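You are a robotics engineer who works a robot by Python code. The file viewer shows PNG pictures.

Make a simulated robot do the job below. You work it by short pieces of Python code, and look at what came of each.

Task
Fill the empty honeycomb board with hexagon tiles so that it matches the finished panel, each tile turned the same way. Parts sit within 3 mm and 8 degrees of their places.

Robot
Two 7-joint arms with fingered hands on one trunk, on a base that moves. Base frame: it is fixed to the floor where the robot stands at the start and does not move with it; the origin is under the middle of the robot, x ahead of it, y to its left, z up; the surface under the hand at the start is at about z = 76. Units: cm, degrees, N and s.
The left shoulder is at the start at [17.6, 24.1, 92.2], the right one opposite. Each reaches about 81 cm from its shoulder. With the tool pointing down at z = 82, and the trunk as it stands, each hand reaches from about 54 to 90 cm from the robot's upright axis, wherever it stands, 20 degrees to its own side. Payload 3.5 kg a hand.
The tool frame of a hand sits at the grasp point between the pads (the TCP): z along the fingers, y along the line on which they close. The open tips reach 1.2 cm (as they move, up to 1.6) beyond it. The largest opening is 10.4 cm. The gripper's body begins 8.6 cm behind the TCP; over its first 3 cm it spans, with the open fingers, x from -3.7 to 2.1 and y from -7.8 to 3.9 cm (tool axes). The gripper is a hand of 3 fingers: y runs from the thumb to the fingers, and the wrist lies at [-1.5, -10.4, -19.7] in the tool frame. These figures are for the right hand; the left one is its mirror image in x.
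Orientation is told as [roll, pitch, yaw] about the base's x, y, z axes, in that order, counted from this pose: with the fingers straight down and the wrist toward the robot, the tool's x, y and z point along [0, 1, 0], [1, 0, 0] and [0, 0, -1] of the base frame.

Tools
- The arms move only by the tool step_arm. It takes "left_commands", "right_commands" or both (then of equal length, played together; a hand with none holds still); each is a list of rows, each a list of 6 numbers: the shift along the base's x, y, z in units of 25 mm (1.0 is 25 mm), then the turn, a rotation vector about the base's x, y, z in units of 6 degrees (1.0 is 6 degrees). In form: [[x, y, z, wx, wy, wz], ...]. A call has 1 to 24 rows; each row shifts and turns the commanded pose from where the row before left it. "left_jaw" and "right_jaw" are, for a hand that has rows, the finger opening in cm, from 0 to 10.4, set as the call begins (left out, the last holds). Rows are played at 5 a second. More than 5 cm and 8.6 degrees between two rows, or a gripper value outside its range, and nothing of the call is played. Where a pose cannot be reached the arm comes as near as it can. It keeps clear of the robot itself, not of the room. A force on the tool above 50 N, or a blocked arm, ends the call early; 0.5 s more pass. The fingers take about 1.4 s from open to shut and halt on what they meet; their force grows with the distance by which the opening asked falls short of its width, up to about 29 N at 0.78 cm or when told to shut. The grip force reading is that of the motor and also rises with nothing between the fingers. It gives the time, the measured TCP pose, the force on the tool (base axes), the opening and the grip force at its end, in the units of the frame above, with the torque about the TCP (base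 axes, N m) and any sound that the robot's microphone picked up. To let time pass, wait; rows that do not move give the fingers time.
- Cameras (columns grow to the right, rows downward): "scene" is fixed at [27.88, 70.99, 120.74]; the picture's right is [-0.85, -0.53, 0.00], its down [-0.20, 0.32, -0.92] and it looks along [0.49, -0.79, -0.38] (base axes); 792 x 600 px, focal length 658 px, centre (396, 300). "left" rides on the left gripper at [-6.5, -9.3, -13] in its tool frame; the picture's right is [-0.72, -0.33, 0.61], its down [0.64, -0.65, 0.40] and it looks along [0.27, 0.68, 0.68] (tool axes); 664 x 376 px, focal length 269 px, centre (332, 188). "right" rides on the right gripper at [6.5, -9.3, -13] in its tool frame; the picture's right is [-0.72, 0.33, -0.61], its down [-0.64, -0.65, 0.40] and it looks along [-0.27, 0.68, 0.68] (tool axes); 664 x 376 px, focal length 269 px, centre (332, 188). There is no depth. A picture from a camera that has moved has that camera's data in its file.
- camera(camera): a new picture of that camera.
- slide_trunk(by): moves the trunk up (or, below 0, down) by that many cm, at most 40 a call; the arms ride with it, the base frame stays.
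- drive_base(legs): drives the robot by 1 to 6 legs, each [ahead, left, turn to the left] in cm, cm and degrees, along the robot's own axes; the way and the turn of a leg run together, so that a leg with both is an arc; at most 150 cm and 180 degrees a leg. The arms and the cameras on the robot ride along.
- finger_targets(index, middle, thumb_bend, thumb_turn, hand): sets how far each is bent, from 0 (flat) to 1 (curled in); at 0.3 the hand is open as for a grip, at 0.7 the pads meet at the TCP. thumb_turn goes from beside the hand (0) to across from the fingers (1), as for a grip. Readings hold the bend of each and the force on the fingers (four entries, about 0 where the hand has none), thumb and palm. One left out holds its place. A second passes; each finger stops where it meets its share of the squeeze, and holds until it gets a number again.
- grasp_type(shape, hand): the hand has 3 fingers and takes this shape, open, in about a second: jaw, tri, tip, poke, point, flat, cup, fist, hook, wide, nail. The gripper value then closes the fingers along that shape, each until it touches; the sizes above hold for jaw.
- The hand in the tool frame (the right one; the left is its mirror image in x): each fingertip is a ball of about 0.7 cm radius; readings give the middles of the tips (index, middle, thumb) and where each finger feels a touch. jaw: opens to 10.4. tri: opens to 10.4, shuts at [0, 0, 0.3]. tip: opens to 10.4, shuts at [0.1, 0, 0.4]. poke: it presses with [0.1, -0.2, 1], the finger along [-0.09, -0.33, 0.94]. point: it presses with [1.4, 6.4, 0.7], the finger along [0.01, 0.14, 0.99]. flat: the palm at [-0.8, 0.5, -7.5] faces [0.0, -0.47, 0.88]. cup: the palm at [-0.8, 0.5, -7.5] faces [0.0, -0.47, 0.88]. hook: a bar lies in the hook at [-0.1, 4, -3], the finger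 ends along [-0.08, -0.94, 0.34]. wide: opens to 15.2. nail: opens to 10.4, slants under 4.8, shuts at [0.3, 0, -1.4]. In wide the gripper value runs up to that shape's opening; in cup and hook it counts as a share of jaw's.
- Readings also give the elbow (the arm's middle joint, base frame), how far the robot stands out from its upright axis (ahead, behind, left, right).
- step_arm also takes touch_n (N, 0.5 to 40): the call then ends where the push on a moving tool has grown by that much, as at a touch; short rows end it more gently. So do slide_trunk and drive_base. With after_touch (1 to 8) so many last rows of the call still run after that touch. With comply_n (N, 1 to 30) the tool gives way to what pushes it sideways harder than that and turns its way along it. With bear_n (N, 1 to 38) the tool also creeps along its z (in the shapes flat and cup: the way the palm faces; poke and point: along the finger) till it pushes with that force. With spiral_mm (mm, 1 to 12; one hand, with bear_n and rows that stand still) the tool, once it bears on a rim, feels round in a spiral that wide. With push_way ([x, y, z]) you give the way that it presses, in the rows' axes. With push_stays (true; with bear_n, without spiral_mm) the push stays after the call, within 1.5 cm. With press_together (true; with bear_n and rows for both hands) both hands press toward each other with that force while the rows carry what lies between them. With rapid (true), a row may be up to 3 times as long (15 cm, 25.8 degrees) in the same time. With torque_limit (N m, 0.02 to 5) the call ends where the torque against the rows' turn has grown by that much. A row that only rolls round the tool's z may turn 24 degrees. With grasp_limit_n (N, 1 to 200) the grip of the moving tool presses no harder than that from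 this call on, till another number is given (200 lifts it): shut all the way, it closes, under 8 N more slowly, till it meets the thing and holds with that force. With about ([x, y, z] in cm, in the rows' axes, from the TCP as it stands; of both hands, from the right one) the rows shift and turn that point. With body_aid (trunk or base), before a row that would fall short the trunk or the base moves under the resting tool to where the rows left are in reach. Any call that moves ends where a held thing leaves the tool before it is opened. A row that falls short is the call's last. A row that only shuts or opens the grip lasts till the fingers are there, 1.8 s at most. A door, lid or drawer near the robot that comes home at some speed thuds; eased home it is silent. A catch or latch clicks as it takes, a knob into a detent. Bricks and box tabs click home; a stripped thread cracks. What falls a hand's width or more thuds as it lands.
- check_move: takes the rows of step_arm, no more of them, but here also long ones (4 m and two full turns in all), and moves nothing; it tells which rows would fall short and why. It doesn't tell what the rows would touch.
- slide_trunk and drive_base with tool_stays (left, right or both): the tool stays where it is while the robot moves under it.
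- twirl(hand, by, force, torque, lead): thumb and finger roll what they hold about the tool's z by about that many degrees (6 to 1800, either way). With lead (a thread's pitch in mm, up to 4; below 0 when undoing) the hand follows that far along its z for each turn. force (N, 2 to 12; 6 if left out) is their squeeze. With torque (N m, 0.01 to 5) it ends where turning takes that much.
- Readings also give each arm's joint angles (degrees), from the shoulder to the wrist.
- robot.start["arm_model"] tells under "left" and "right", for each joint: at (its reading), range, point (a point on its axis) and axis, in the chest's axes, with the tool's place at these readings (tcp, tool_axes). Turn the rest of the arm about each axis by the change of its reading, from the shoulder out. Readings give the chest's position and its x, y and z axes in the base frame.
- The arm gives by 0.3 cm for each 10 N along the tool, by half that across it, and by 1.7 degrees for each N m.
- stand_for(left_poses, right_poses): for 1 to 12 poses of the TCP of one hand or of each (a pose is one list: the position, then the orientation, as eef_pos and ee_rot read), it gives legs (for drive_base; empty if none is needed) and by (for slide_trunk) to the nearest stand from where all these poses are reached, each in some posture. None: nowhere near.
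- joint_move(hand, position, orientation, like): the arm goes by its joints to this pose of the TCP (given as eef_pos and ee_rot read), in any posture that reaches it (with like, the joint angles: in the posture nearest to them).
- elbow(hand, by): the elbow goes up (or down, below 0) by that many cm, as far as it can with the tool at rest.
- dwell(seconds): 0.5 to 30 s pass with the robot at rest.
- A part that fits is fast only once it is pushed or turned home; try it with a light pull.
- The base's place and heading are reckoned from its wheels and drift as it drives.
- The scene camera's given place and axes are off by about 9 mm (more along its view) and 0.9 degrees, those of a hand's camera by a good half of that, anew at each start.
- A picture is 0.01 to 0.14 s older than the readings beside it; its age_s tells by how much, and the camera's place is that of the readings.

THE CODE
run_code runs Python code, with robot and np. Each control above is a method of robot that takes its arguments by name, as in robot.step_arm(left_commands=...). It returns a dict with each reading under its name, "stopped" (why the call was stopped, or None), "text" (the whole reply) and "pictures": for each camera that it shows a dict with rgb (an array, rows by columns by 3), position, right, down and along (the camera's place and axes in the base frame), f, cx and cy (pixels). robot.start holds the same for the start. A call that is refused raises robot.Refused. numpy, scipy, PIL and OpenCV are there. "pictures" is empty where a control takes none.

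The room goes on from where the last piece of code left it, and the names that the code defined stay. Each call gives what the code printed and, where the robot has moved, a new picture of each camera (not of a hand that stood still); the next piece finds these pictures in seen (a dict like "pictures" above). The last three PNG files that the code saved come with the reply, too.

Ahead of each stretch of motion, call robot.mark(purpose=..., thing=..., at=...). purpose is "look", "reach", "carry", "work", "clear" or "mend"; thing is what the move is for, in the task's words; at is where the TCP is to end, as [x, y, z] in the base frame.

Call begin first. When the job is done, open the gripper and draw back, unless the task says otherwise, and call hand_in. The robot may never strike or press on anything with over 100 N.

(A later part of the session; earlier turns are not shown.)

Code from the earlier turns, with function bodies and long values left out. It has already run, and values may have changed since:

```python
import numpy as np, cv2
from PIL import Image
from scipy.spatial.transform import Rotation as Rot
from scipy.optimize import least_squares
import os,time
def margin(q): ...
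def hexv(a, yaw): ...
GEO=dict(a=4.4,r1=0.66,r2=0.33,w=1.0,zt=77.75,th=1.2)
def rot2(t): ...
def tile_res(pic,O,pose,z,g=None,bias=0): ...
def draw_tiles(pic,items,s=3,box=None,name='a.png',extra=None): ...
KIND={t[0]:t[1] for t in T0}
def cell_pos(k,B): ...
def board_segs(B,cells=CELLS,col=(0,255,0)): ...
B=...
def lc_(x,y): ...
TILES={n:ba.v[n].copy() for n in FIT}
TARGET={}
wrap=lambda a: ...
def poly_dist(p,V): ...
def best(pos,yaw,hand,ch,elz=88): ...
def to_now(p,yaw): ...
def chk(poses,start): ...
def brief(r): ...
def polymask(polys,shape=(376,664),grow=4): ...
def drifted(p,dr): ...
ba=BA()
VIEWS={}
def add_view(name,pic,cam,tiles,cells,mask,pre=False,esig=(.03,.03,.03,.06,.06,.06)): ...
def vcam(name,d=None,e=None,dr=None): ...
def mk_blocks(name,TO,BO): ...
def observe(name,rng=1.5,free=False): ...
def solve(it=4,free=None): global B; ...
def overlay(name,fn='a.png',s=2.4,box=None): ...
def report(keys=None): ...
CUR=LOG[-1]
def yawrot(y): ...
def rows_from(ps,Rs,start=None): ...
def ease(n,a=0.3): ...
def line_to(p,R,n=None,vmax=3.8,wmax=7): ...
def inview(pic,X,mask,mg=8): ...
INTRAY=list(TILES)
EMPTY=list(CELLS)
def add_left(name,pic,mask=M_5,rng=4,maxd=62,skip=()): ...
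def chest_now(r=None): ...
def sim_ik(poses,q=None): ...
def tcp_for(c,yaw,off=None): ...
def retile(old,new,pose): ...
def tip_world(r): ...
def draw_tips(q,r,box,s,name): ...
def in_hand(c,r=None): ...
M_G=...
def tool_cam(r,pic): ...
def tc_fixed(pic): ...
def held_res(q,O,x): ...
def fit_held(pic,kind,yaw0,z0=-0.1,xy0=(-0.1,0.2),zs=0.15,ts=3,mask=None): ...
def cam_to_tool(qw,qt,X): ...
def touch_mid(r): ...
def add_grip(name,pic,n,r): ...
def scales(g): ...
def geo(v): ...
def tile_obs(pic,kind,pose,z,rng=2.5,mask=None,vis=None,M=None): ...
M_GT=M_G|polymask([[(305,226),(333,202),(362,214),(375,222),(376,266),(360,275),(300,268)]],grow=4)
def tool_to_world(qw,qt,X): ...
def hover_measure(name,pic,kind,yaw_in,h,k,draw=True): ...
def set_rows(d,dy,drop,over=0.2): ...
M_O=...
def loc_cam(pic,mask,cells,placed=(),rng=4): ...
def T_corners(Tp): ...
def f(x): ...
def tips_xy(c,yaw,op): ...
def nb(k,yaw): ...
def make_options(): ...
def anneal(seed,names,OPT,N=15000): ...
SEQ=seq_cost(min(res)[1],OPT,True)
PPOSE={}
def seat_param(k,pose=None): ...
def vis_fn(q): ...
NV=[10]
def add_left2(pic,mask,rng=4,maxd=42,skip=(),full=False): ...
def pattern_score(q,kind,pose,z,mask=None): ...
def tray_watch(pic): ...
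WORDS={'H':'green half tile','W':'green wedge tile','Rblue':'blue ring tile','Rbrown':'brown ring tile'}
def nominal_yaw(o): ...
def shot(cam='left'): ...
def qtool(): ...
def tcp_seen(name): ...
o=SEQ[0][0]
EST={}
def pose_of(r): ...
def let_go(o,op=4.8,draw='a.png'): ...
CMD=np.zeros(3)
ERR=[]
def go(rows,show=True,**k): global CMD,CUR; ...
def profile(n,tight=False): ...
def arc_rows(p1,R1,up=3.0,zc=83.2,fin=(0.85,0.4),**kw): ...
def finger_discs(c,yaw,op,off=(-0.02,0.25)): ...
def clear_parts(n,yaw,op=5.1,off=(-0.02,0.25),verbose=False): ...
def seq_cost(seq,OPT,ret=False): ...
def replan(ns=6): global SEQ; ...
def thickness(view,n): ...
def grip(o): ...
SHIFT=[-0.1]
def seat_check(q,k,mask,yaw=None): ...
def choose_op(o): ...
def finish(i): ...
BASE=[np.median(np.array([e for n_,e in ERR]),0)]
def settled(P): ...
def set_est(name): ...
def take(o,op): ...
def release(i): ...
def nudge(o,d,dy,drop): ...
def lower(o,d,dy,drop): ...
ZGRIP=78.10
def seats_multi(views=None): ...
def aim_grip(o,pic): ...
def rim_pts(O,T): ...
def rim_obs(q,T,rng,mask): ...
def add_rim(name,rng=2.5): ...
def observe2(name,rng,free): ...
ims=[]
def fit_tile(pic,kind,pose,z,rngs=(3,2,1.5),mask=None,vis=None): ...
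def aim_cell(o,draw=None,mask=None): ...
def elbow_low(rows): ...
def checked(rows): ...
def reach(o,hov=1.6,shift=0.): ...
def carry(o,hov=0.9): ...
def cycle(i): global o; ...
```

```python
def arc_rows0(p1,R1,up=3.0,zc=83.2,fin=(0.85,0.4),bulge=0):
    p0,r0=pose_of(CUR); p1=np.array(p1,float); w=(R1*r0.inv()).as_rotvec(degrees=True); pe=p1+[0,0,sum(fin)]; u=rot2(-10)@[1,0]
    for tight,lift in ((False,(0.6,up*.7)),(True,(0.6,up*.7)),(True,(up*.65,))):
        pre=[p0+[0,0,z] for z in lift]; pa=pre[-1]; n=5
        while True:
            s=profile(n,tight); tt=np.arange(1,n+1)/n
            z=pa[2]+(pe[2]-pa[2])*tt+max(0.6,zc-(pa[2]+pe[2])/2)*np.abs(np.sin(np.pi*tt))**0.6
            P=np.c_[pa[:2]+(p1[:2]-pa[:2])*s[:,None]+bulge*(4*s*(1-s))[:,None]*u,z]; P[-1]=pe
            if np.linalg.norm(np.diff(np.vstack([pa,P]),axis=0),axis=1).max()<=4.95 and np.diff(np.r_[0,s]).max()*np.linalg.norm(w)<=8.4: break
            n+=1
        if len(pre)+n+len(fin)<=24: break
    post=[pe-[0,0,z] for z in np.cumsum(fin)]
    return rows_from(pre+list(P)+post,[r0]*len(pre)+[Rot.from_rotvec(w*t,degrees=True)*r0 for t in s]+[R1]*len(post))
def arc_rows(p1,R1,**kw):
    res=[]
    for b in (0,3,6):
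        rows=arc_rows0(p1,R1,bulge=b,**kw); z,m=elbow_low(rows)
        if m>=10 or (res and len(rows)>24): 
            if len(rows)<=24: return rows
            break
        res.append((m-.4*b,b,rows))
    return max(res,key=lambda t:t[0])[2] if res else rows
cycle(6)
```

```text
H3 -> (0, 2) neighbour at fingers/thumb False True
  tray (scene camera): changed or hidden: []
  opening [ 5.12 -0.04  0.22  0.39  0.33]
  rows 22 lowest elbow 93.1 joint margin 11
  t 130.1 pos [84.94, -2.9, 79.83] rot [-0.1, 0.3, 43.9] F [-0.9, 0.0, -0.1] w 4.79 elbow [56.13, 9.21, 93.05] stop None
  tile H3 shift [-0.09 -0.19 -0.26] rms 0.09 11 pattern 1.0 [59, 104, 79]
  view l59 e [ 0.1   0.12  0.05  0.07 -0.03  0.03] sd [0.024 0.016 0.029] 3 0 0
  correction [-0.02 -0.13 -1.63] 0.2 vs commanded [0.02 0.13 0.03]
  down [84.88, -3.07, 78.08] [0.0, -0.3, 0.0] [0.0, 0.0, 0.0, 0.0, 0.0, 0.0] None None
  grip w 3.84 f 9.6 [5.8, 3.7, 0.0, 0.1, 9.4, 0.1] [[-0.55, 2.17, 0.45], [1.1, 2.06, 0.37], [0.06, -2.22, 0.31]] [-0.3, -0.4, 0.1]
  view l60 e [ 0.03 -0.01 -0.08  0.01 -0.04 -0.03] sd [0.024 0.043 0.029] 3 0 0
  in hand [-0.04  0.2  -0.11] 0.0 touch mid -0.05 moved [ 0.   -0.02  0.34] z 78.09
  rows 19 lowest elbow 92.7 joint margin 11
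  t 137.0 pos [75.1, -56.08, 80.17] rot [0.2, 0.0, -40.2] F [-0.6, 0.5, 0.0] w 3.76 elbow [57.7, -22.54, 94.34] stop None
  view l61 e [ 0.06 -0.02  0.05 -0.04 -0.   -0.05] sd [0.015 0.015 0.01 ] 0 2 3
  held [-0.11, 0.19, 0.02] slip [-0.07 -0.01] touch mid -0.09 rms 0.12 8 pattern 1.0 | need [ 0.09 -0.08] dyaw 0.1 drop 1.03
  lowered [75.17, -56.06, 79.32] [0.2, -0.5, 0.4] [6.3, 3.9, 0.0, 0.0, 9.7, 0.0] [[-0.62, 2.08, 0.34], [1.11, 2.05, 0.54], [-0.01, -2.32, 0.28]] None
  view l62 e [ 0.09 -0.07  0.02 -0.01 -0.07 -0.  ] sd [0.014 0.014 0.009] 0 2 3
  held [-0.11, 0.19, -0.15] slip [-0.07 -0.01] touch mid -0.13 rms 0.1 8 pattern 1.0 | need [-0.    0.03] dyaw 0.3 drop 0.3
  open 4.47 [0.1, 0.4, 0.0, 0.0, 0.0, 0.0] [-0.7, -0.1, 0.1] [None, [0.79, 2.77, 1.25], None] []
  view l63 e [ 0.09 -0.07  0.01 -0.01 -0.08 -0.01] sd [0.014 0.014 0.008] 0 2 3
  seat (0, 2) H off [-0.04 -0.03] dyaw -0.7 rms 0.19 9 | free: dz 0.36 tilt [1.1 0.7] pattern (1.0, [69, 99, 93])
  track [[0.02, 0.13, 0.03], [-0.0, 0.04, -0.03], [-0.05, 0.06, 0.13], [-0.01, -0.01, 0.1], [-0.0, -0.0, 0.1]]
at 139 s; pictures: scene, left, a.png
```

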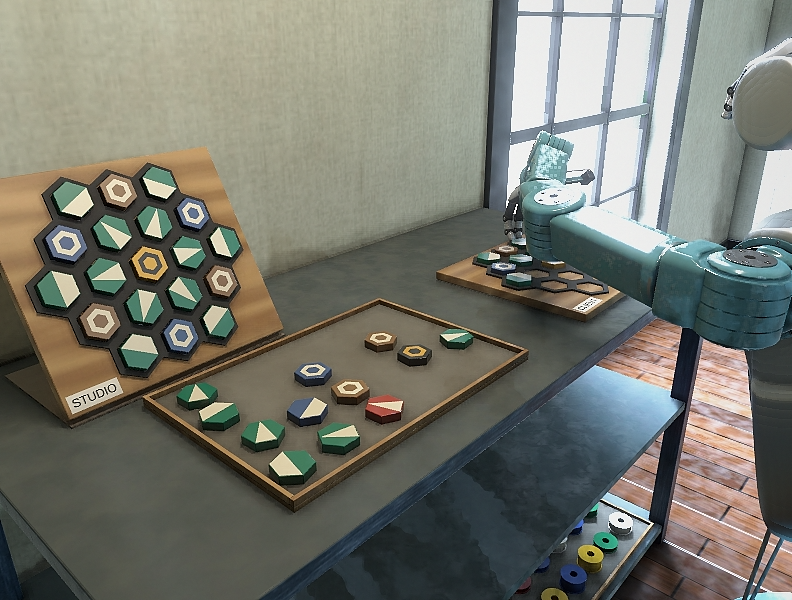

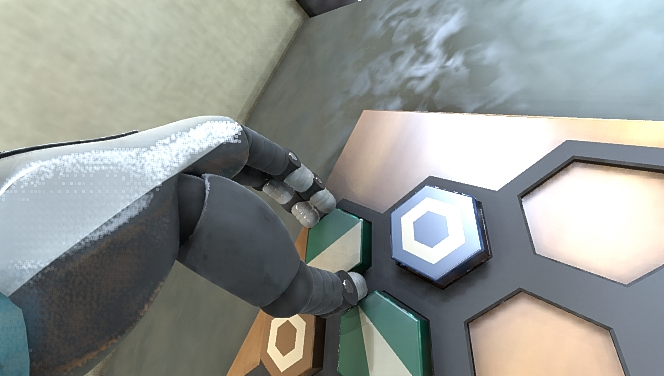

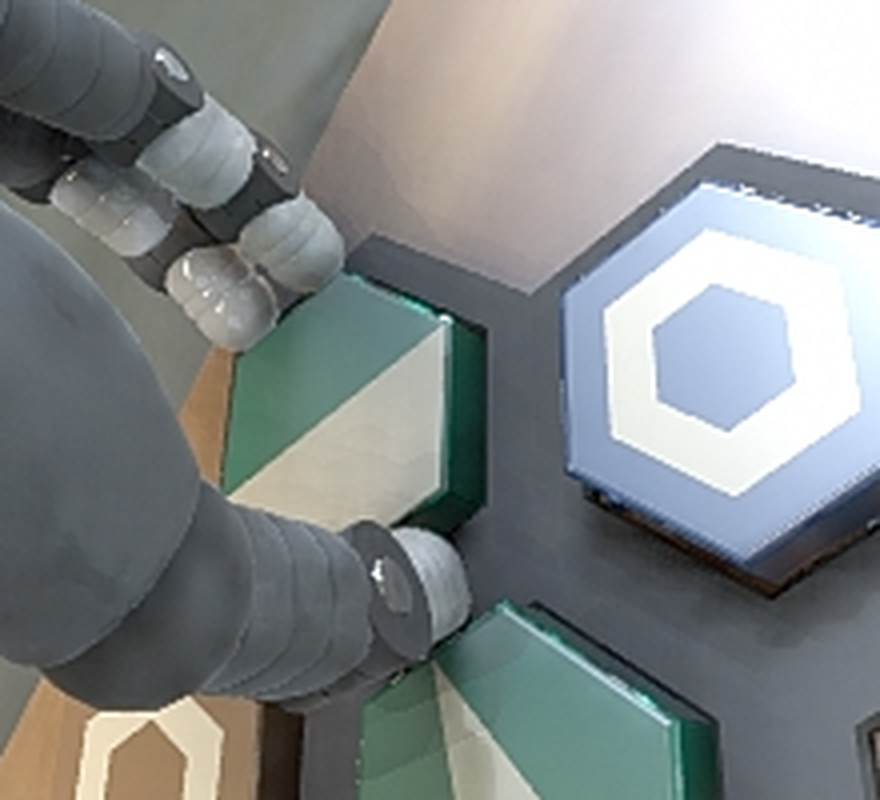

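```python
print(solve(2)); TRAY=T_corners(ba.v['T']); o=SEQ[7][0]; print(TILES['H4'],ba.sd['H4'],o['y1'])
for j in range(6):
    y=float(wrap(TILES['H4'][2]+60*j))
    for op,off in ((4.87,(-.06,.22)),(4.87,(-.2,.22)),(4.87,(-.2,.05))):
        D=finger_discs(TILES['H4'][:2],y,op,off); print(round(y),op,off,[(w,round(float(poly_dist(p,TRAY)-ba.v['T'][6]-r_),2)) for p,r_,w in D],{m:(round(float(v[0]),2),v[1]) for m,v in clear_parts('H4',y,op,off,True).items() if m!='rim'})
choose_op(o)
def topview(n,yaw,op,off,name='a.png'):
    s=70; c=TILES[n][:2]; im=np.full((840,840,3),255,np.uint8); f=lambda p:np.round(np.c_[420-(np.atleast_2d(p)[:,1]-c[1])*s,420-(np.atleast_2d(p)[:,0]-c[0])*s]).astype(np.int32)
    T=ba.v['T']
    for C in (TRAY,T_corners(np.r_[T[:3],T[3:5]-T[6]])): cv2.polylines(im,[f(C)],True,(150,90,0),2)
    for m in INTRAY: cv2.polylines(im,[f(TILES[m][:2]+hexv(4.4,TILES[m][2]))],True,(0,120,0),2)
    for p,r_,w in finger_discs(c,yaw,op,off): cv2.circle(im,tuple(f(p)[0].tolist()),int(r_*s),(200,0,0),2)
    Image.fromarray(im).save(name)
topview('H4',o['y1'],4.87,o['off'])
```

```text
(7688, np.float64(0.09723614292826054))
[  68.58911654   26.92527202 -113.83656008] [0.02972291 0.02830556 0.87445632] -53.8161278145768
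-114 4.87 (-0.06, 0.22) [('i', 1.61), ('m', 3.2), ('m', 3.29), ('t', -1.07)] {'W3': (4.1, 'm'), 'W4': (0.09, 'm')}
-114 4.87 (-0.2, 0.22) [('i', 1.57), ('m', 3.17), ('m', 3.26), ('t', -0.94)] {'W3': (4.18, 'm'), 'W4': (-0.02, 'm')}
-114 4.87 (-0.2, 0.05) [('i', 1.74), ('m', 3.34), ('m', 3.43), ('t', -0.9)] {'W3': (4.04, 'm'), 'W4': (-0.1, 'm')}
-54 4.87 (-0.06, 0.22) [('i', 5.03), ('m', 4.11), ('m', 3.84), ('t', 0.09)] {'W3': (0.76, 'm'), 'W4': (1.47, 'i')}
-54 4.87 (-0.2, 0.22) [('i', 5.14), ('m', 4.21), ('m', 3.93), ('t', 0.18)] {'W3': (0.67, 'm'), 'W4': (1.44, 'i')}
-54 4.87 (-0.2, 0.05) [('i', 5.15), ('m', 4.08), ('m', 3.81), ('t', 0.06)] {'W3': (0.54, 'm'), 'W4': (1.6, 'i')}
6 4.87 (-0.06, 0.22) [('i', 2.12), ('m', 0.42), ('m', 0.53), ('t', -0.04)] {'W3': (1.29, 'i'), 'W4': (3.7, 't')}
6 4.87 (-0.2, 0.22) [('i', 2.08), ('m', 0.38), ('m', 0.49), ('t', 0.1)] {'W3': (1.19, 'i'), 'W4': (3.67, 't')}
6 4.87 (-0.2, 0.05) [('i', 1.91), ('m', 0.22), ('m', 0.33), ('t', 0.05)] {'W3': (1.3, 'i'), 'W4': (3.84, 't')}
66 4.87 (-0.06, 0.22) [('i', -0.76), ('m', -1.13), ('m', -1.01), ('t', 2.51)] {'W3': (4.28, 'i'), 'W4': (0.62, 't')}
66 4.87 (-0.2, 0.22) [('i', -0.9), ('m', -0.99), ('m', -1.14), ('t', 2.54)] {'W3': (4.32, 'i'), 'W4': (0.72, 't')}
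66 4.87 (-0.2, 0.05) [('i', -0.94), ('m', -0.95), ('m', -1.18), ('t', 2.38)] {'W3': (4.48, 'i'), 'W4': (0.84, 't')}
126 4.87 (-0.06, 0.22) [('i', -0.58), ('m', -0.05), ('m', 0.24), ('t', 4.27)] {'W3': (1.34, 't'), 'W4': (2.37, 't')}
126 4.87 (-0.2, 0.22) [('i', -0.68), ('m', -0.15), ('m', 0.14), ('t', 4.17)] {'W3': (1.42, 't'), 'W4': (2.41, 't')}
126 4.87 (-0.2, 0.05) [('i', -0.56), ('m', -0.27), ('m', 0.02), ('t', 4.29)] {'W3': (1.56, 't'), 'W4': (2.24, 't')}
-174 4.87 (-0.06, 0.22) [('i', -0.26), ('m', -0.01), ('m', 0.37), ('t', 1.02)] {'W3': (1.93, 't'), 'W4': (3.16, 'm')}
-174 4.87 (-0.2, 0.22) [('i', -0.4), ('m', -0.15), ('m', 0.24), ('t', 1.06)] {'W3': (2.03, 't'), 'W4': (3.19, 'm')}
-174 4.87 (-0.2, 0.05) [('i', -0.35), ('m', -0.1), ('m', 0.29), ('t', 1.22)] {'W3': (1.91, 't'), 'W4': (3.03, 'm')}
  opening [ 4.87 -0.08  0.3   0.27  0.22]
at 139 s; pictures: a.png
```

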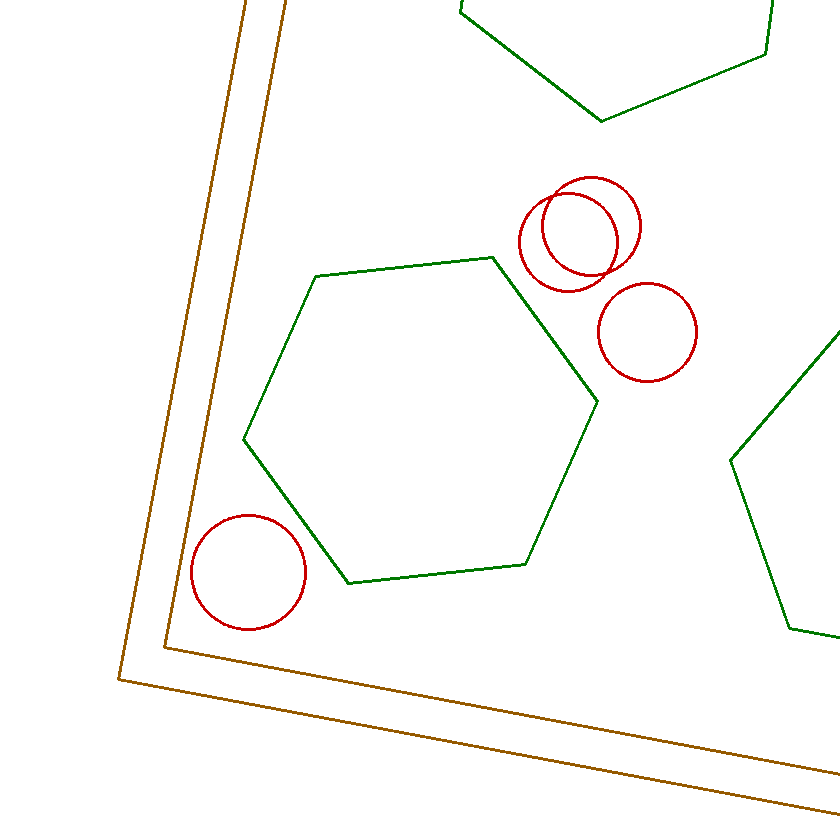

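```python
cycle(7)
```

```text
H4 -> (2, 4) neighbour at fingers/thumb False False
  tray (scene camera): changed or hidden: []
  opening [ 4.87 -0.08  0.3   0.27  0.22]
  rows 24 lowest elbow 92.4 joint margin 17
  t 144.4 pos [68.4, 26.71, 79.71] rot [-0.1, 0.2, -53.7] F [0.0, -0.7, 0.2] w 4.5 elbow [40.75, 20.47, 93.9] stop None
  tile H4 shift [0.04 0.02 0.02] rms 0.08 10 pattern 0.99 [70, 133, 101]
  view l64 e [-0.06 -0.02  0.02 -0.01 -0.01  0.05] sd [0.015 0.016 0.021] 7 0 0
  correction [-0.02 -0.02 -1.56] 0.0 vs commanded [ 0.01  0.03 -0.04]
  down [68.4, 26.73, 78.17] [0.5, 0.5, -1.1] [0.0, 0.0, 0.1, 0.0, 0.0, 0.0] None None
  grip w 3.9 f 10.3 [5.8, 3.0, 0.0, 0.0, 8.9, 0.1] [[-0.58, 2.21, 0.39], [1.16, 2.1, 0.43], [-0.02, -2.18, 0.39]] [0.5, 0.0, 0.4]
  view l65 e [ 0.    0.04 -0.05  0.   -0.02  0.02] sd [0.015 0.023 0.026] 6 0 0
  in hand [ 0.01  0.29 -0.2 ] -60.0 touch mid -0.01 moved [ 0.05 -0.04  0.04] z 78.11
  rows 24 lowest elbow 91.9 joint margin 15
  t 152.2 pos [63.13, -60.33, 80.04] rot [-0.1, 0.0, -40.1] F [0.1, 0.2, -0.2] w 3.87 elbow [56.86, -24.89, 96.1] stop None
  view l66 e [-0.02  0.07  0.06  0.04 -0.08  0.01] sd [0.011 0.02  0.027] 0 2 2
  held [0.04, 0.33, -60.26] slip [0.03 0.04] touch mid -0.0 rms 0.12 8 pattern 1.0 | need [0.15 0.03] dyaw 0.5 drop 0.84
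  lowered [63.22, -60.26, 79.62] [1.6, -1.9, 2.2] [6.9, 3.6, 0.1, 0.0, 8.7, 0.0] [[-0.63, 2.34, 0.35], [1.02, 2.19, 0.38], [-0.01, -2.2, 0.33]] None
  view l67 e [-0.1   0.1  -0.13  0.01  0.05  0.01] sd [0.011 0.02  0.026] 0 2 2
  held [0.1, 0.34, -60.23] slip [0.09 0.05] touch mid 0.03 rms 0.12 8 pattern 1.0 | need [ 0.03 -0.02] dyaw -0.0 drop 0.25
  open 4.71 [0.5, 0.1, 0.0, 0.0, 0.0, 0.1] [-1.1, 1.2, 0.7] [[-1.05, 3.31, 1.19], None, None] []
  view l68 e [ 0.07  0.02 -0.06 -0.02  0.02  0.07] sd [0.011 0.019 0.026] 0 2 2
  seat (2, 4) H off [-0.05  0.01] dyaw -0.5 rms 0.29 10 | free: dz 0.21 tilt [-1.5  1.2] pattern (1.0, [114, 183, 181])
  track [[0.01, 0.03, -0.04], [0.0, 0.05, 0.05], [-0.22, -0.02, -0.06], [-0.13, 0.04, 0.08], [-0.2, 0.1, 0.0]]
at 155 s; pictures: scene, left, a.png
```

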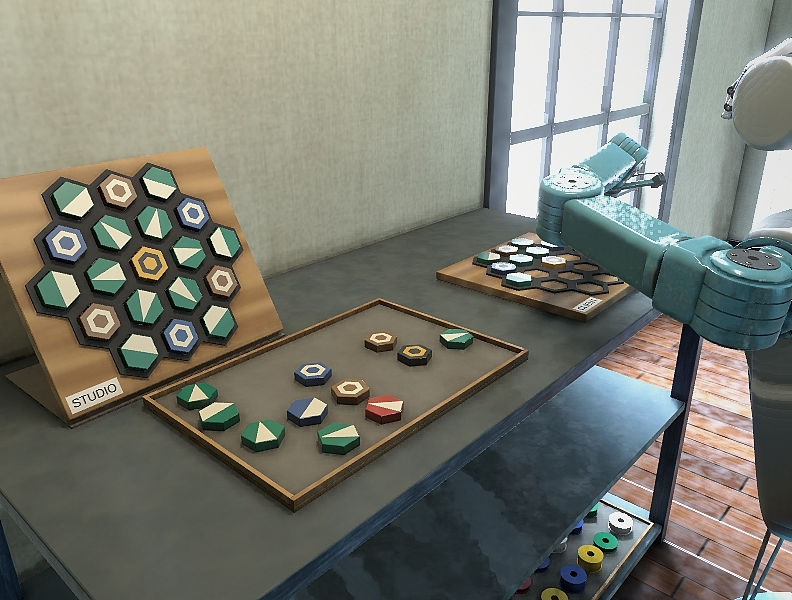

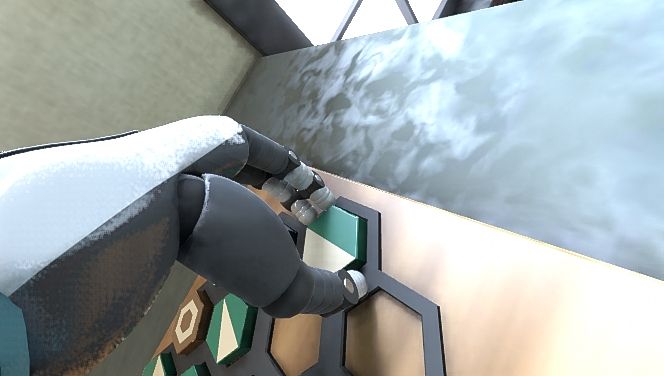

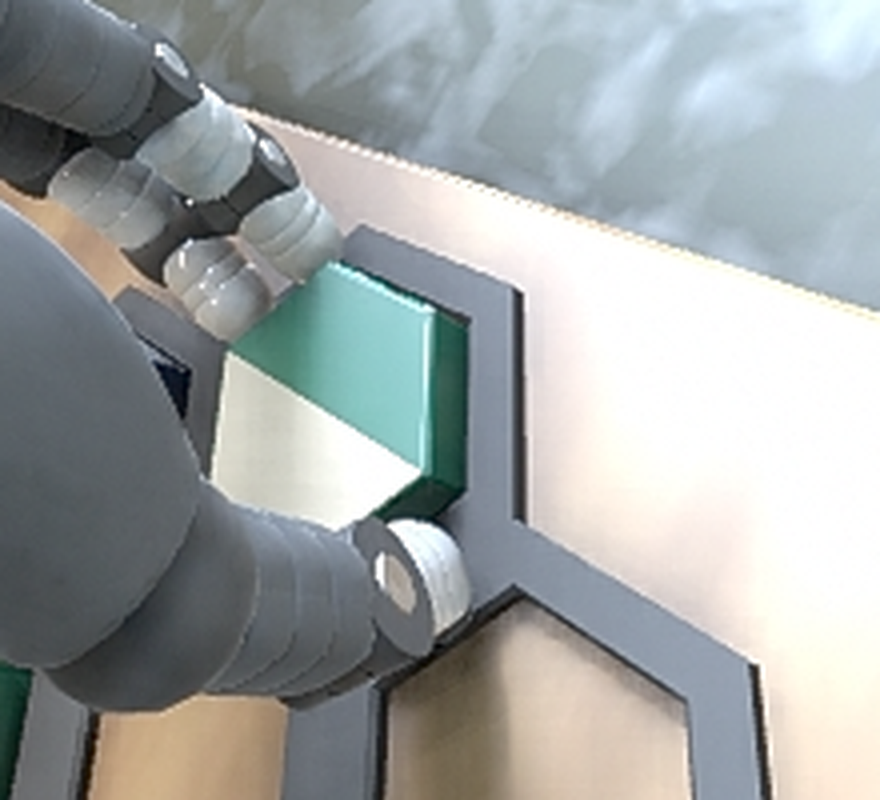

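```python
def settled(P):
    S_=CMD+BASE[0]
    if np.abs(S_-P).max()>0.4: print('  commanded and seen pose differ',np.round(P-S_,2)); return P
    w=np.array([.45,.45,.65]); return w*S_+(1-w)*P
cycle(8)
```

```text
W3 -> (2, 3) neighbour at fingers/thumb True False
  tray (scene camera): changed or hidden: []
  opening [ 5.12 -0.04  0.22  0.39  1.  ]
  rows 24 lowest elbow 94.1 joint margin 15
  t 159.8 pos [75.25, 23.88, 79.67] rot [0.0, 0.0, 22.0] F [-0.1, -0.3, -0.2] w 4.8 elbow [38.2, 21.14, 91.5] stop None
  tile W3 shift [ 0.08 -0.08 -0.04] rms 0.09 13 pattern 1.0 [59, 109, 82]
  view l69 e [-0.02  0.05 -0.02  0.07  0.04  0.01] sd [0.008 0.012 0.01 ] 6 0 0
  correction [ 0.27 -0.11 -1.6 ] 0.3 vs commanded [-0.27  0.11  0.  ]
  down [75.51, 23.81, 78.01] [0.5, 0.1, 0.1] [0.0, 0.1, 0.0, 0.0, 0.0, 0.0] None None
  grip w 3.76 f 9.8 [6.2, 3.6, 0.0, 0.0, 9.6, 0.0] [[-0.63, 2.14, 0.47], [1.11, 2.11, 0.4], [0.05, -2.31, 0.28]] [0.1, 0.0, -0.4]
  view l70 e [ 0.03 -0.07 -0.07 -0.    0.   -0.02] sd [0.008 0.013 0.01 ] 5 0 0
  in hand [-0.05  0.14 -0.11] -59.0 touch mid -0.09 moved [ 0.03 -0.01  0.69] z 78.1
  rows 24 lowest elbow 93.9 joint margin 16
  t 167.4 pos [64.31, -53.92, 79.85] rot [0.0, -0.2, -40.8] F [0.1, -0.8, -0.2] w 3.77 elbow [60.11, -18.3, 96.56] stop None
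  view l71 e [-0.04 -0.03  0.03 -0.02 -0.03 -0.  ] sd [0.01  0.017 0.013] 0 2 5
  held [-0.03, 0.13, -58.6] slip [ 0.02 -0.01] touch mid -0.13 rms 0.26 10 pattern 1.0 | need [ 0.25 -0.01] dyaw -0.6 drop 0.76
  lowered [64.52, -54.04, 79.43] [0.3, 0.1, 1.5] [6.9, 3.7, 0.1, 0.0, 10.1, 0.0] [[-0.64, 2.24, 0.37], [1.09, 2.0, 0.47], [0.0, -2.38, 0.3]] None
  view l72 e [-0.06  0.02 -0.03  0.02  0.04  0.07] sd [0.009 0.014 0.012] 0 2 5
  held [0.0, 0.12, -58.62] slip [ 0.05 -0.02] touch mid -0.13 rms 0.28 10 pattern 1.0 | need [ 0.03 -0.01] dyaw -0.1 drop 0.26
  open 4.57 [0.3, 0.5, 0.0, 0.0, 0.1, 0.1] [-1.1, 0.2, 0.3] [[-1.03, 2.97, 1.17], [0.97, 3.73, 0.64], None] []
  view l73 e [-0.06  0.03 -0.03 -0.01  0.02  0.07] sd [0.009 0.013 0.012] 0 2 5
  seat (2, 3) W off [ 0.09 -0.03] dyaw 2.0 rms 0.44 12 | free: dz 0.15 tilt [1.6 3.6] pattern (1.0, [81, 133, 125])
  track [[-0.27, 0.11, 0.0], [-0.14, 0.12, -0.03], [-0.27, 0.05, -0.14], [-0.2, 0.06, -0.01], [-0.23, 0.07, -0.01]]
at 170 s; pictures: scene, left, a.png
```

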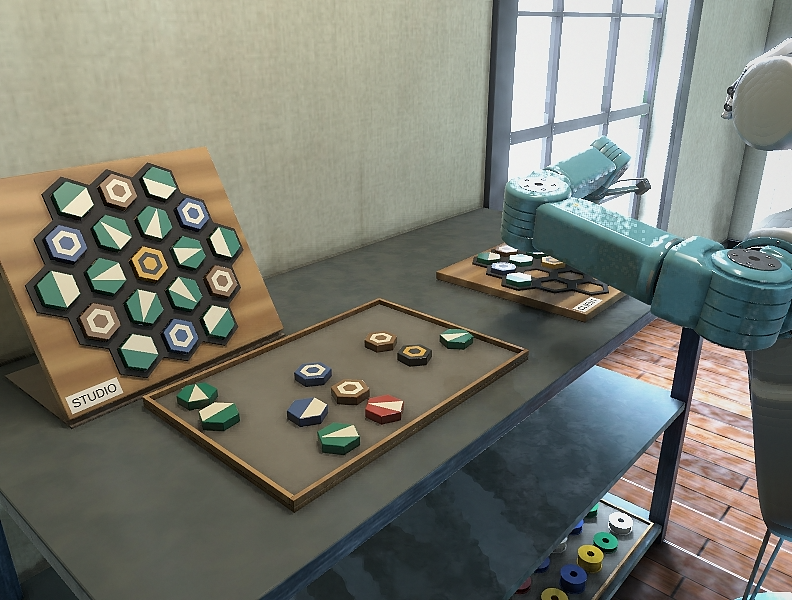

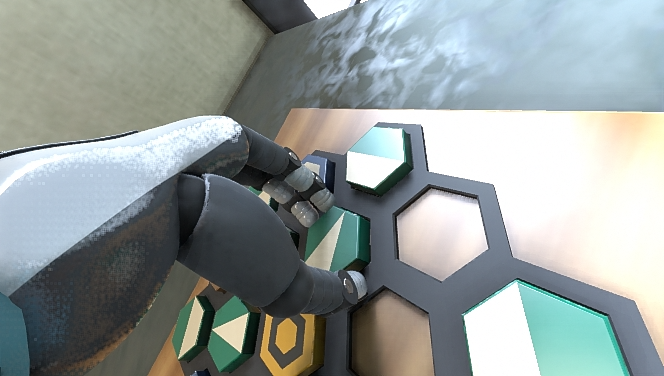

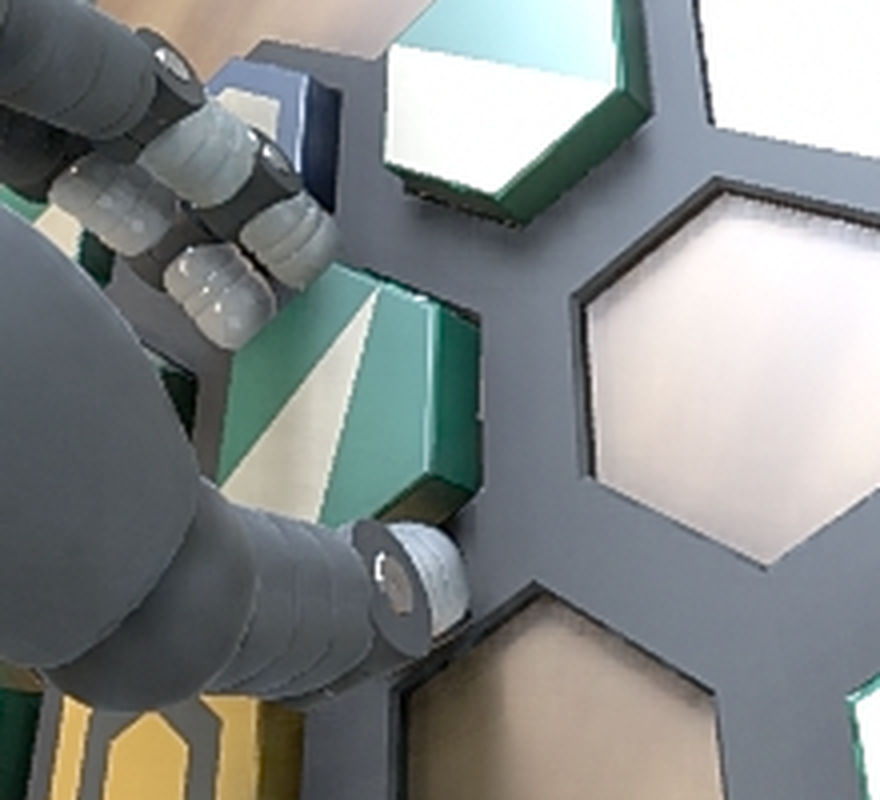

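```python
def cmp_seat(views,k,s=8,box=(295,190,385,300),fn='a.png'):
    ims=[]
    for v in views:
        q=dict(vcam(v)); q['rgb']=(255*(q['rgb']/255.)**0.65).astype(np.uint8)
        draw_tiles(q,[(TARGET[k][0],np.r_[cell_pos(k,B),B[2]+TARGET[k][1]],ba.v['zp'][0])],s,box,'t.png',board_segs(B,[k])); ims.append(np.array(Image.open('t.png')))
    os.remove('t.png'); Image.fromarray(np.hstack(ims)).save(fn)
cmp_seat(['l72','l73'],(2,3)); cmp_seat(['l27'],(1,1),fn='b.png')
q=vcam('l73'); pose,e,O=fit_tile(q,'W',ba.v['P23'],ba.v['zp'][0],(2,1.5),M_O); print(np.c_[np.round(O[:,:3],2),np.round(tile_res(q,O,pose,ba.v['zp'][0]),2)])
```

```text
[[-0.17  0.48  0.   -0.63]
 [-0.3   0.4   0.   -0.25]
 [-0.18 -0.47  5.   -0.29]
 [-0.12 -0.51  5.   -0.18]
 [ 0.17 -0.48  5.   -0.6 ]
 [ 0.33 -0.38  5.   -0.39]
 [ 0.5  -0.1   0.   -0.08]
 [ 0.5   0.05  0.    0.02]
 [ 0.13  0.11  3.   -0.59]
 [-0.13  0.18  3.   -0.03]
 [-0.13 -0.18  3.   -0.87]
 [ 0.13 -0.11  3.    0.09]]
at 170 s; pictures: a.png, b.png
```

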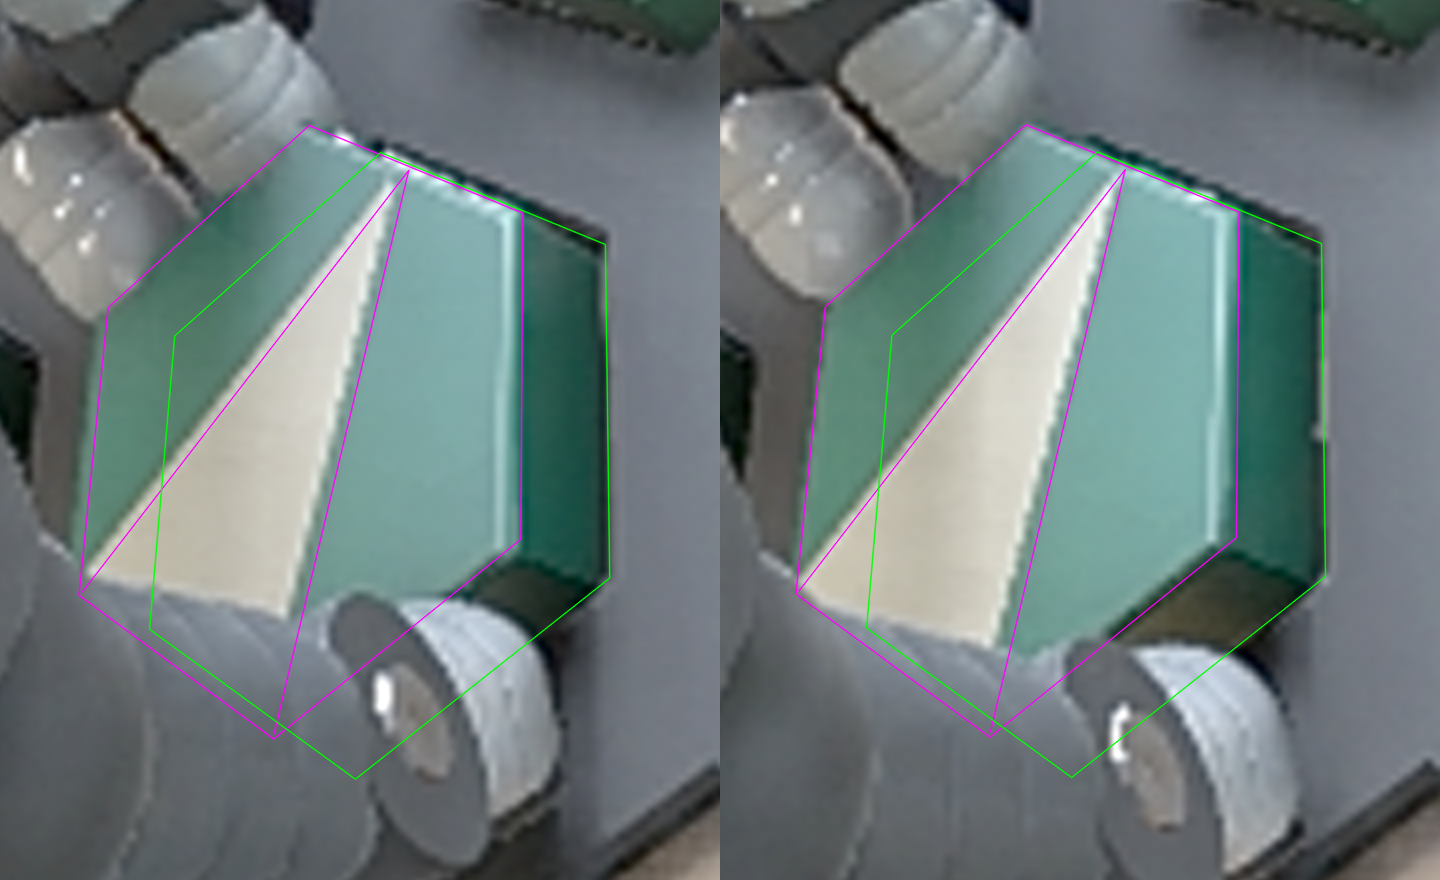

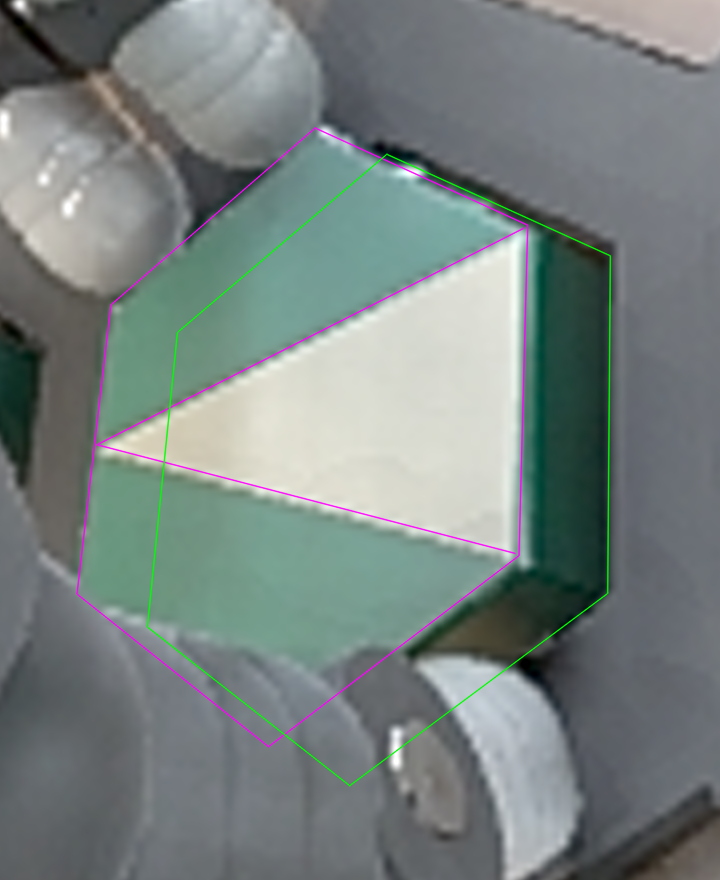

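```python
pic=shot(); name=add_left2(pic,M_GT,skip=((2,3),)); print(CUR['left_fingertips'],CUR['left_finger forces'])
seat_check(vcam(name),(2,3),M_O); cmp_seat([name],(2,3),10)
q=vcam(name); z=ba.v['zp'][0]; pose,e,O=fit_tile(q,'W',ba.v['P23'],z,(3,2),M_O)
c=cell_pos((2,3),B); f=lambda x: np.r_[held_res(q,O,x)/0.2,(x[3]-z)/.3,x[4:]/5,(x[:2]-c)/.06]
r_=least_squares(f,np.r_[pose,z,0,0],loss='soft_l1'); print(np.round(r_.x-np.r_[c,B[2]-90,z,0,0],2),np.round(np.sqrt(np.diag(np.linalg.inv(r_.jac.T@r_.jac))),2))
```

```text
view l74 e [-0.06  0.03 -0.04 -0.01  0.02  0.07] sd [0.009 0.013 0.011] 0 2 5
[[-0.56, 2.91, 0.43], [1.1, 2.98, 0.43], [0.0, -3.09, 0.29]] [0.3, 0.5, 0.0, 0.0, 0.1, 0.1]
  seat (2, 3) W off [ 0.09 -0.03] dyaw 2.0 rms 0.45 12 | free: dz 0.15 tilt [1.6 3.6] pattern (1.0, [78, 128, 119])
[-0.01  0.01  0.16  0.12  1.51  3.5 ] [0.05 0.02 0.83 0.06 0.86 0.51]
at 170 s; pictures: a.png
```

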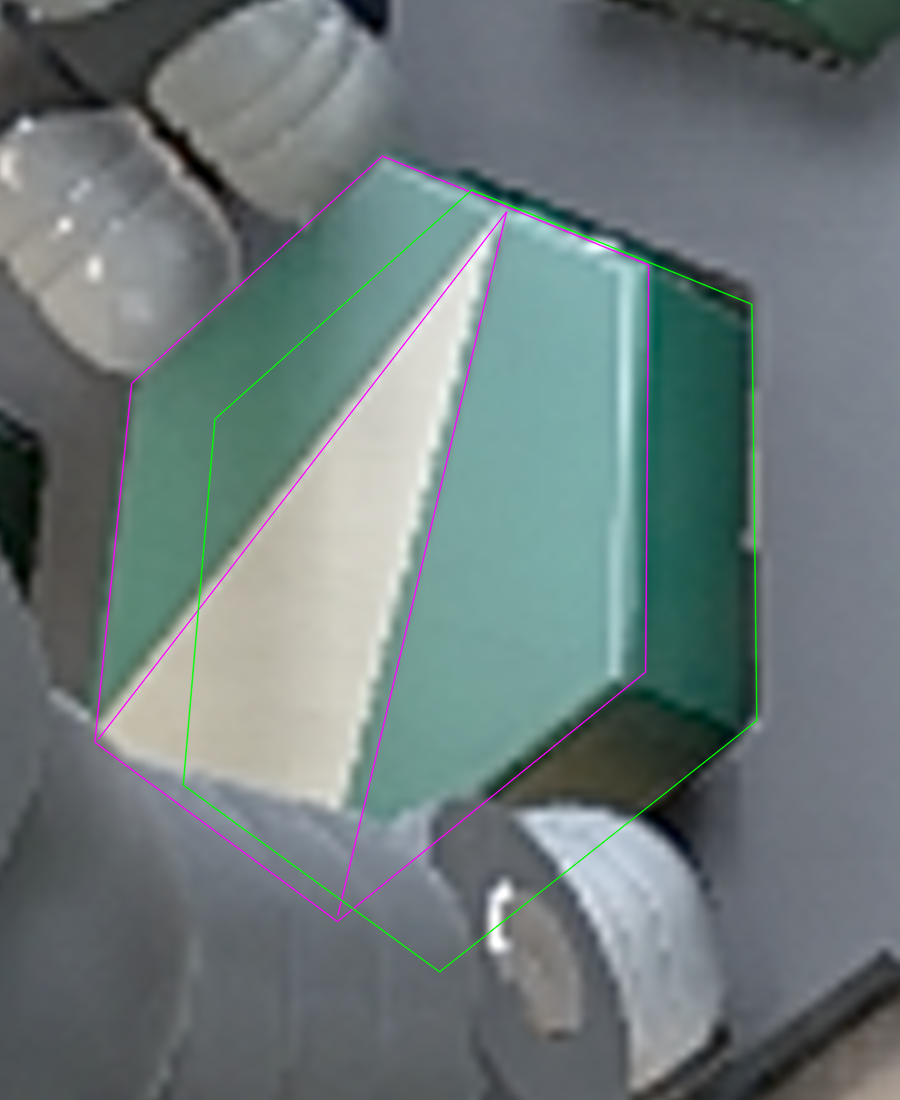

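```python
BASE[0]=np.median([e for n_,e in ERR[-7:]],0)
p=CMD+BASE[0]; robot.mark(purpose='clear',thing='green wedge tile',at=[float(p[0]),float(p[1]),float(p[2]+1.6)])
r=go([[0,0,.3/2.5,0,0,0],[0,0,.8/2.5,0,0,0],[0,0,.5/2.5,0,0,0]])
M_UP=M_O|polymask([[(318,232),(350,215),(385,228),(388,280),(350,295),(315,275)]],grow=3)
def tilt_fit(name,k,mask=M_O):
    q=vcam(name); z=ba.v['zp'][0]; c=cell_pos(k,B); y0=B[2]+TARGET[k][1]; pose,e,O=fit_tile(q,TARGET[k][0],[*c,y0],z,(3,2),mask)
    f=lambda x: np.r_[held_res(q,O,x)/0.2,(x[3]-z)/.3,x[4:]/5,(x[:2]-c)/.05]
    r_=least_squares(f,np.r_[pose,z,0,0],loss='soft_l1'); x=r_.x-np.r_[c,y0,z,0,0]
    print('  ',k,'flat fit',np.round(pose-[*c,y0],2),'rms',round(e,2),'| x,y,yaw,z,tilts',np.round(x,2),'+-',np.round(np.sqrt(np.diag(np.linalg.inv(r_.jac.T@r_.jac)))[3:],2)); return x
name=add_left2(shot(),M_O,skip=((2,3),)); set_est(name); tilt_fit(name,(2,3)); cmp_seat([name],(2,3),9,(300,200,400,310))
```

```text
t 171.0 pos [64.47, -54.06, 81.0] rot [0.0, -0.2, -41.3] F [0.4, 0.2, 0.8] w 4.57 elbow [59.37, -18.51, 96.73] stop None
  view l75 e [ 0.14  0.08 -0.02  0.05 -0.02 -0.04] sd [0.01  0.015 0.013] 0 2 5
   (2, 3) flat fit [-0.02 -0.02 -0.26] rms 0.08 | x,y,yaw,z,tilts [-0.01 -0.02 -0.23 -0.02  0.48  1.28] +- [0.06 1.16 0.71]
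at 171 s; pictures: scene, left, a.png
```

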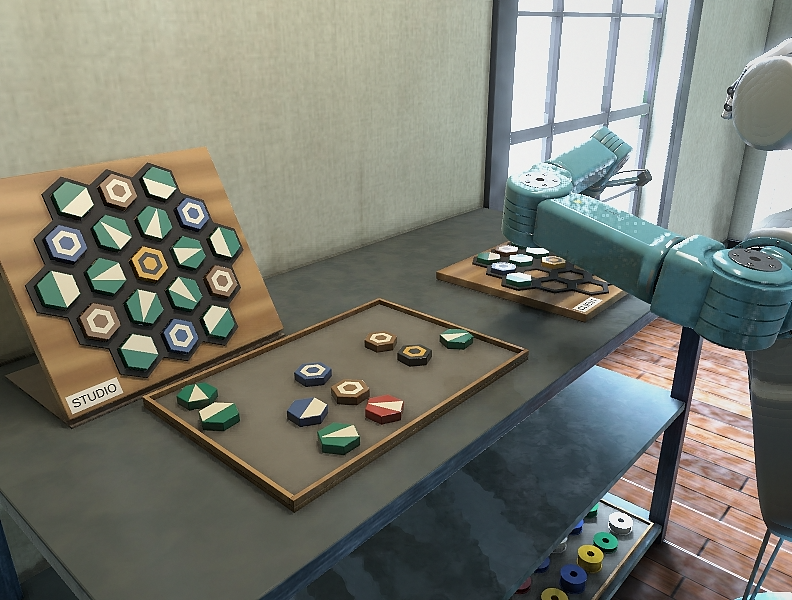

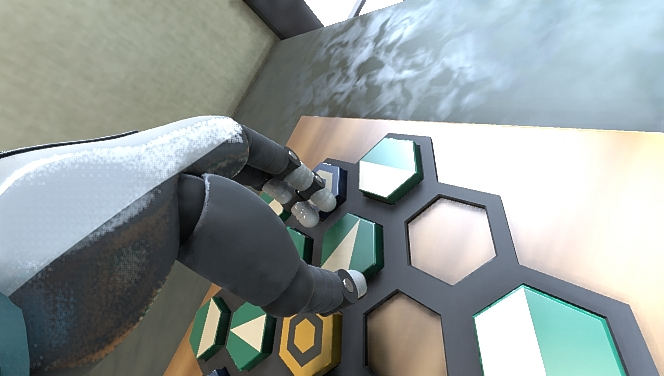

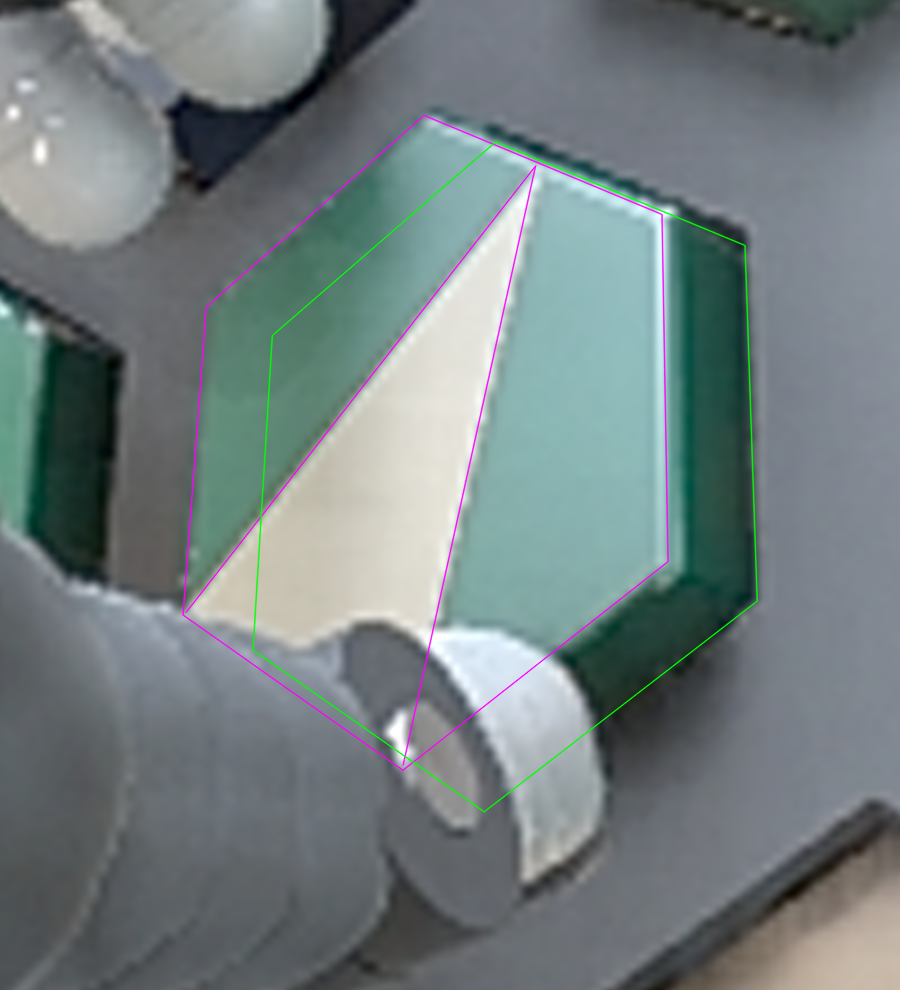

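```python
ba.v['P23']=np.r_[cell_pos((2,3),B),B[2]-90]
def reach(o,hov=1.6,shift=0.,up=2.7):
    n=o['n']; y1=nominal_yaw(o); g=tcp_for(TILES[n],y1,o.get('off'))
    rows=arc_rows([*g,ZGRIP+hov],yawrot(y1),up=up,zc=83.0)
    if up<2: rows[1]+=rows[0]; rows=rows[1:]
    s=rot2(CUR['left_ee_rot'][2])@[shift/2.5,0]; rows[0,:2]+=s; rows[-3,:2]-=s
    robot.mark(purpose='reach',thing=WORDS[KIND[n]],at=[float(g[0]),float(g[1]),ZGRIP]); return checked(rows)
def cycle(i,up=2.7):
    global o
    o,cl,nf,nt=SEQ[i]; o.setdefault('minsc',.68); print(o['n'],'->',o['k'],'neighbour at fingers/thumb',nf,nt); bad=tray_watch(shot('scene')); assert o['n'] not in bad or o.get('seen_ok'),'look first'
    BASE[0]=np.median([e for n_,e in ERR[-9:]],0); EST['p']=CMD+BASE[0]
    o['op']=choose_op(o); reach(o,shift=SHIFT[0],up=up); aim_grip(o,shot()); set_est('l%d'%NV[0]); take(o,o['op']); finish(i)
SHIFT[0]=0; cycle(9,up=1.0)
```

```text
B2 -> (3, 3) neighbour at fingers/thumb False False
  tray (scene camera): changed or hidden: []
  opening [ 5.   -0.04  0.22  0.33  3.71]
  rows 18 lowest elbow 92.5 joint margin 15
  t 174.9 pos [76.82, -3.58, 79.72] rot [-0.2, 0.0, -102.2] F [-0.5, 0.2, -0.4] w 4.57 elbow [54.44, 11.89, 92.27] stop None
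  tile B2 shift [ 0.08 -0.06 -0.24] rms 0.11 27 pattern 0.84 [136, 104, 70]
  view l76 e [-0.04  0.03 -0.03  0.    0.08 -0.02] sd [0.013 0.012 0.012] 3 0 0
  correction [-0.03 -0.   -1.56] 0.0 vs commanded [ 0.03  0.   -0.04]
  down [76.74, -3.73, 78.02] [0.8, 0.7, -0.7] [0.0, 0.1, 0.0, 0.1, 0.1, 0.1] None None
  grip w 3.89 f 9.9 [6.4, 3.6, 0.0, 0.0, 10.0, 0.1] [[-0.59, 2.16, 0.38], [1.18, 2.12, 0.4], [0.01, -2.22, 0.28]] [0.2, -0.4, 0.6]
  view l77 e [ 0.02  0.   -0.04 -0.04  0.05 -0.01] sd [0.014 0.011 0.014] 3 0 0
  in hand [-0.04  0.25 -0.  ] 120.9 touch mid -0.04 moved [ 0.01 -0.04  0.97] z 78.11
  rows 19 lowest elbow 92.0 joint margin 15
  t 181.8 pos [58.43, -56.12, 79.95] rot [0.1, 0.1, -100.7] F [0.1, -0.5, -0.6] w 3.78 elbow [59.58, -18.78, 94.57] stop None
  view l78 e [-0.15  0.05 -0.01  0.03  0.09  0.17] sd [0.015 0.017 0.022] 0 2 3
  held [-0.08, 0.33, 116.09] slip [-0.05  0.08] touch mid -0.1 rms 0.34 9 pattern 0.0 | need [-0.19  0.01] dyaw 4.5 drop 0.94
Traceback (most recent call last):
  File "code69", line 14, in <module>
    SHIFT[0]=0; cycle(9,up=1.0)
                ~~~~~^^^^^^^^^^
  File "code69", line 13, in cycle
    o['op']=choose_op(o); reach(o,shift=SHIFT[0],up=up); aim_grip(o,shot()); set_est('l%d'%NV[0]); take(o,o['op']); finish(i)
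                                                                                                                    ~~~~~~^^^
  File "code47", line 32, in finish
    o,cl,nf,nt=SEQ[i]; carry(o,hov=0.9); lower(o,*aim_cell(o)); release(i)
                                                  ~~~~~~~~^^^
  File "code60", line 19, in aim_cell
    assert e<.4 and sc>.68 and np.linalg.norm(pose[:2]-h[:2])<.25 and np.abs(ba.v['e'+name][:3]).max()<.3 and np.linalg.norm(d)<.8 and abs(dy)<5,'check'
           ^^^^^^^^^^^^^^^^^^^^^^^^^^^^^^^^^^^^^^^^^^^^^^^^^^^^^^^^^^^^^^^^^^^^^^^^^^^^^^^^^^^^^^^^^^^^^^^^^^^^^^^^^^^^^^^^^^^^^^^^^^^^^^^^^^^^^
AssertionError: check
at 182 s; pictures: scene, left
```

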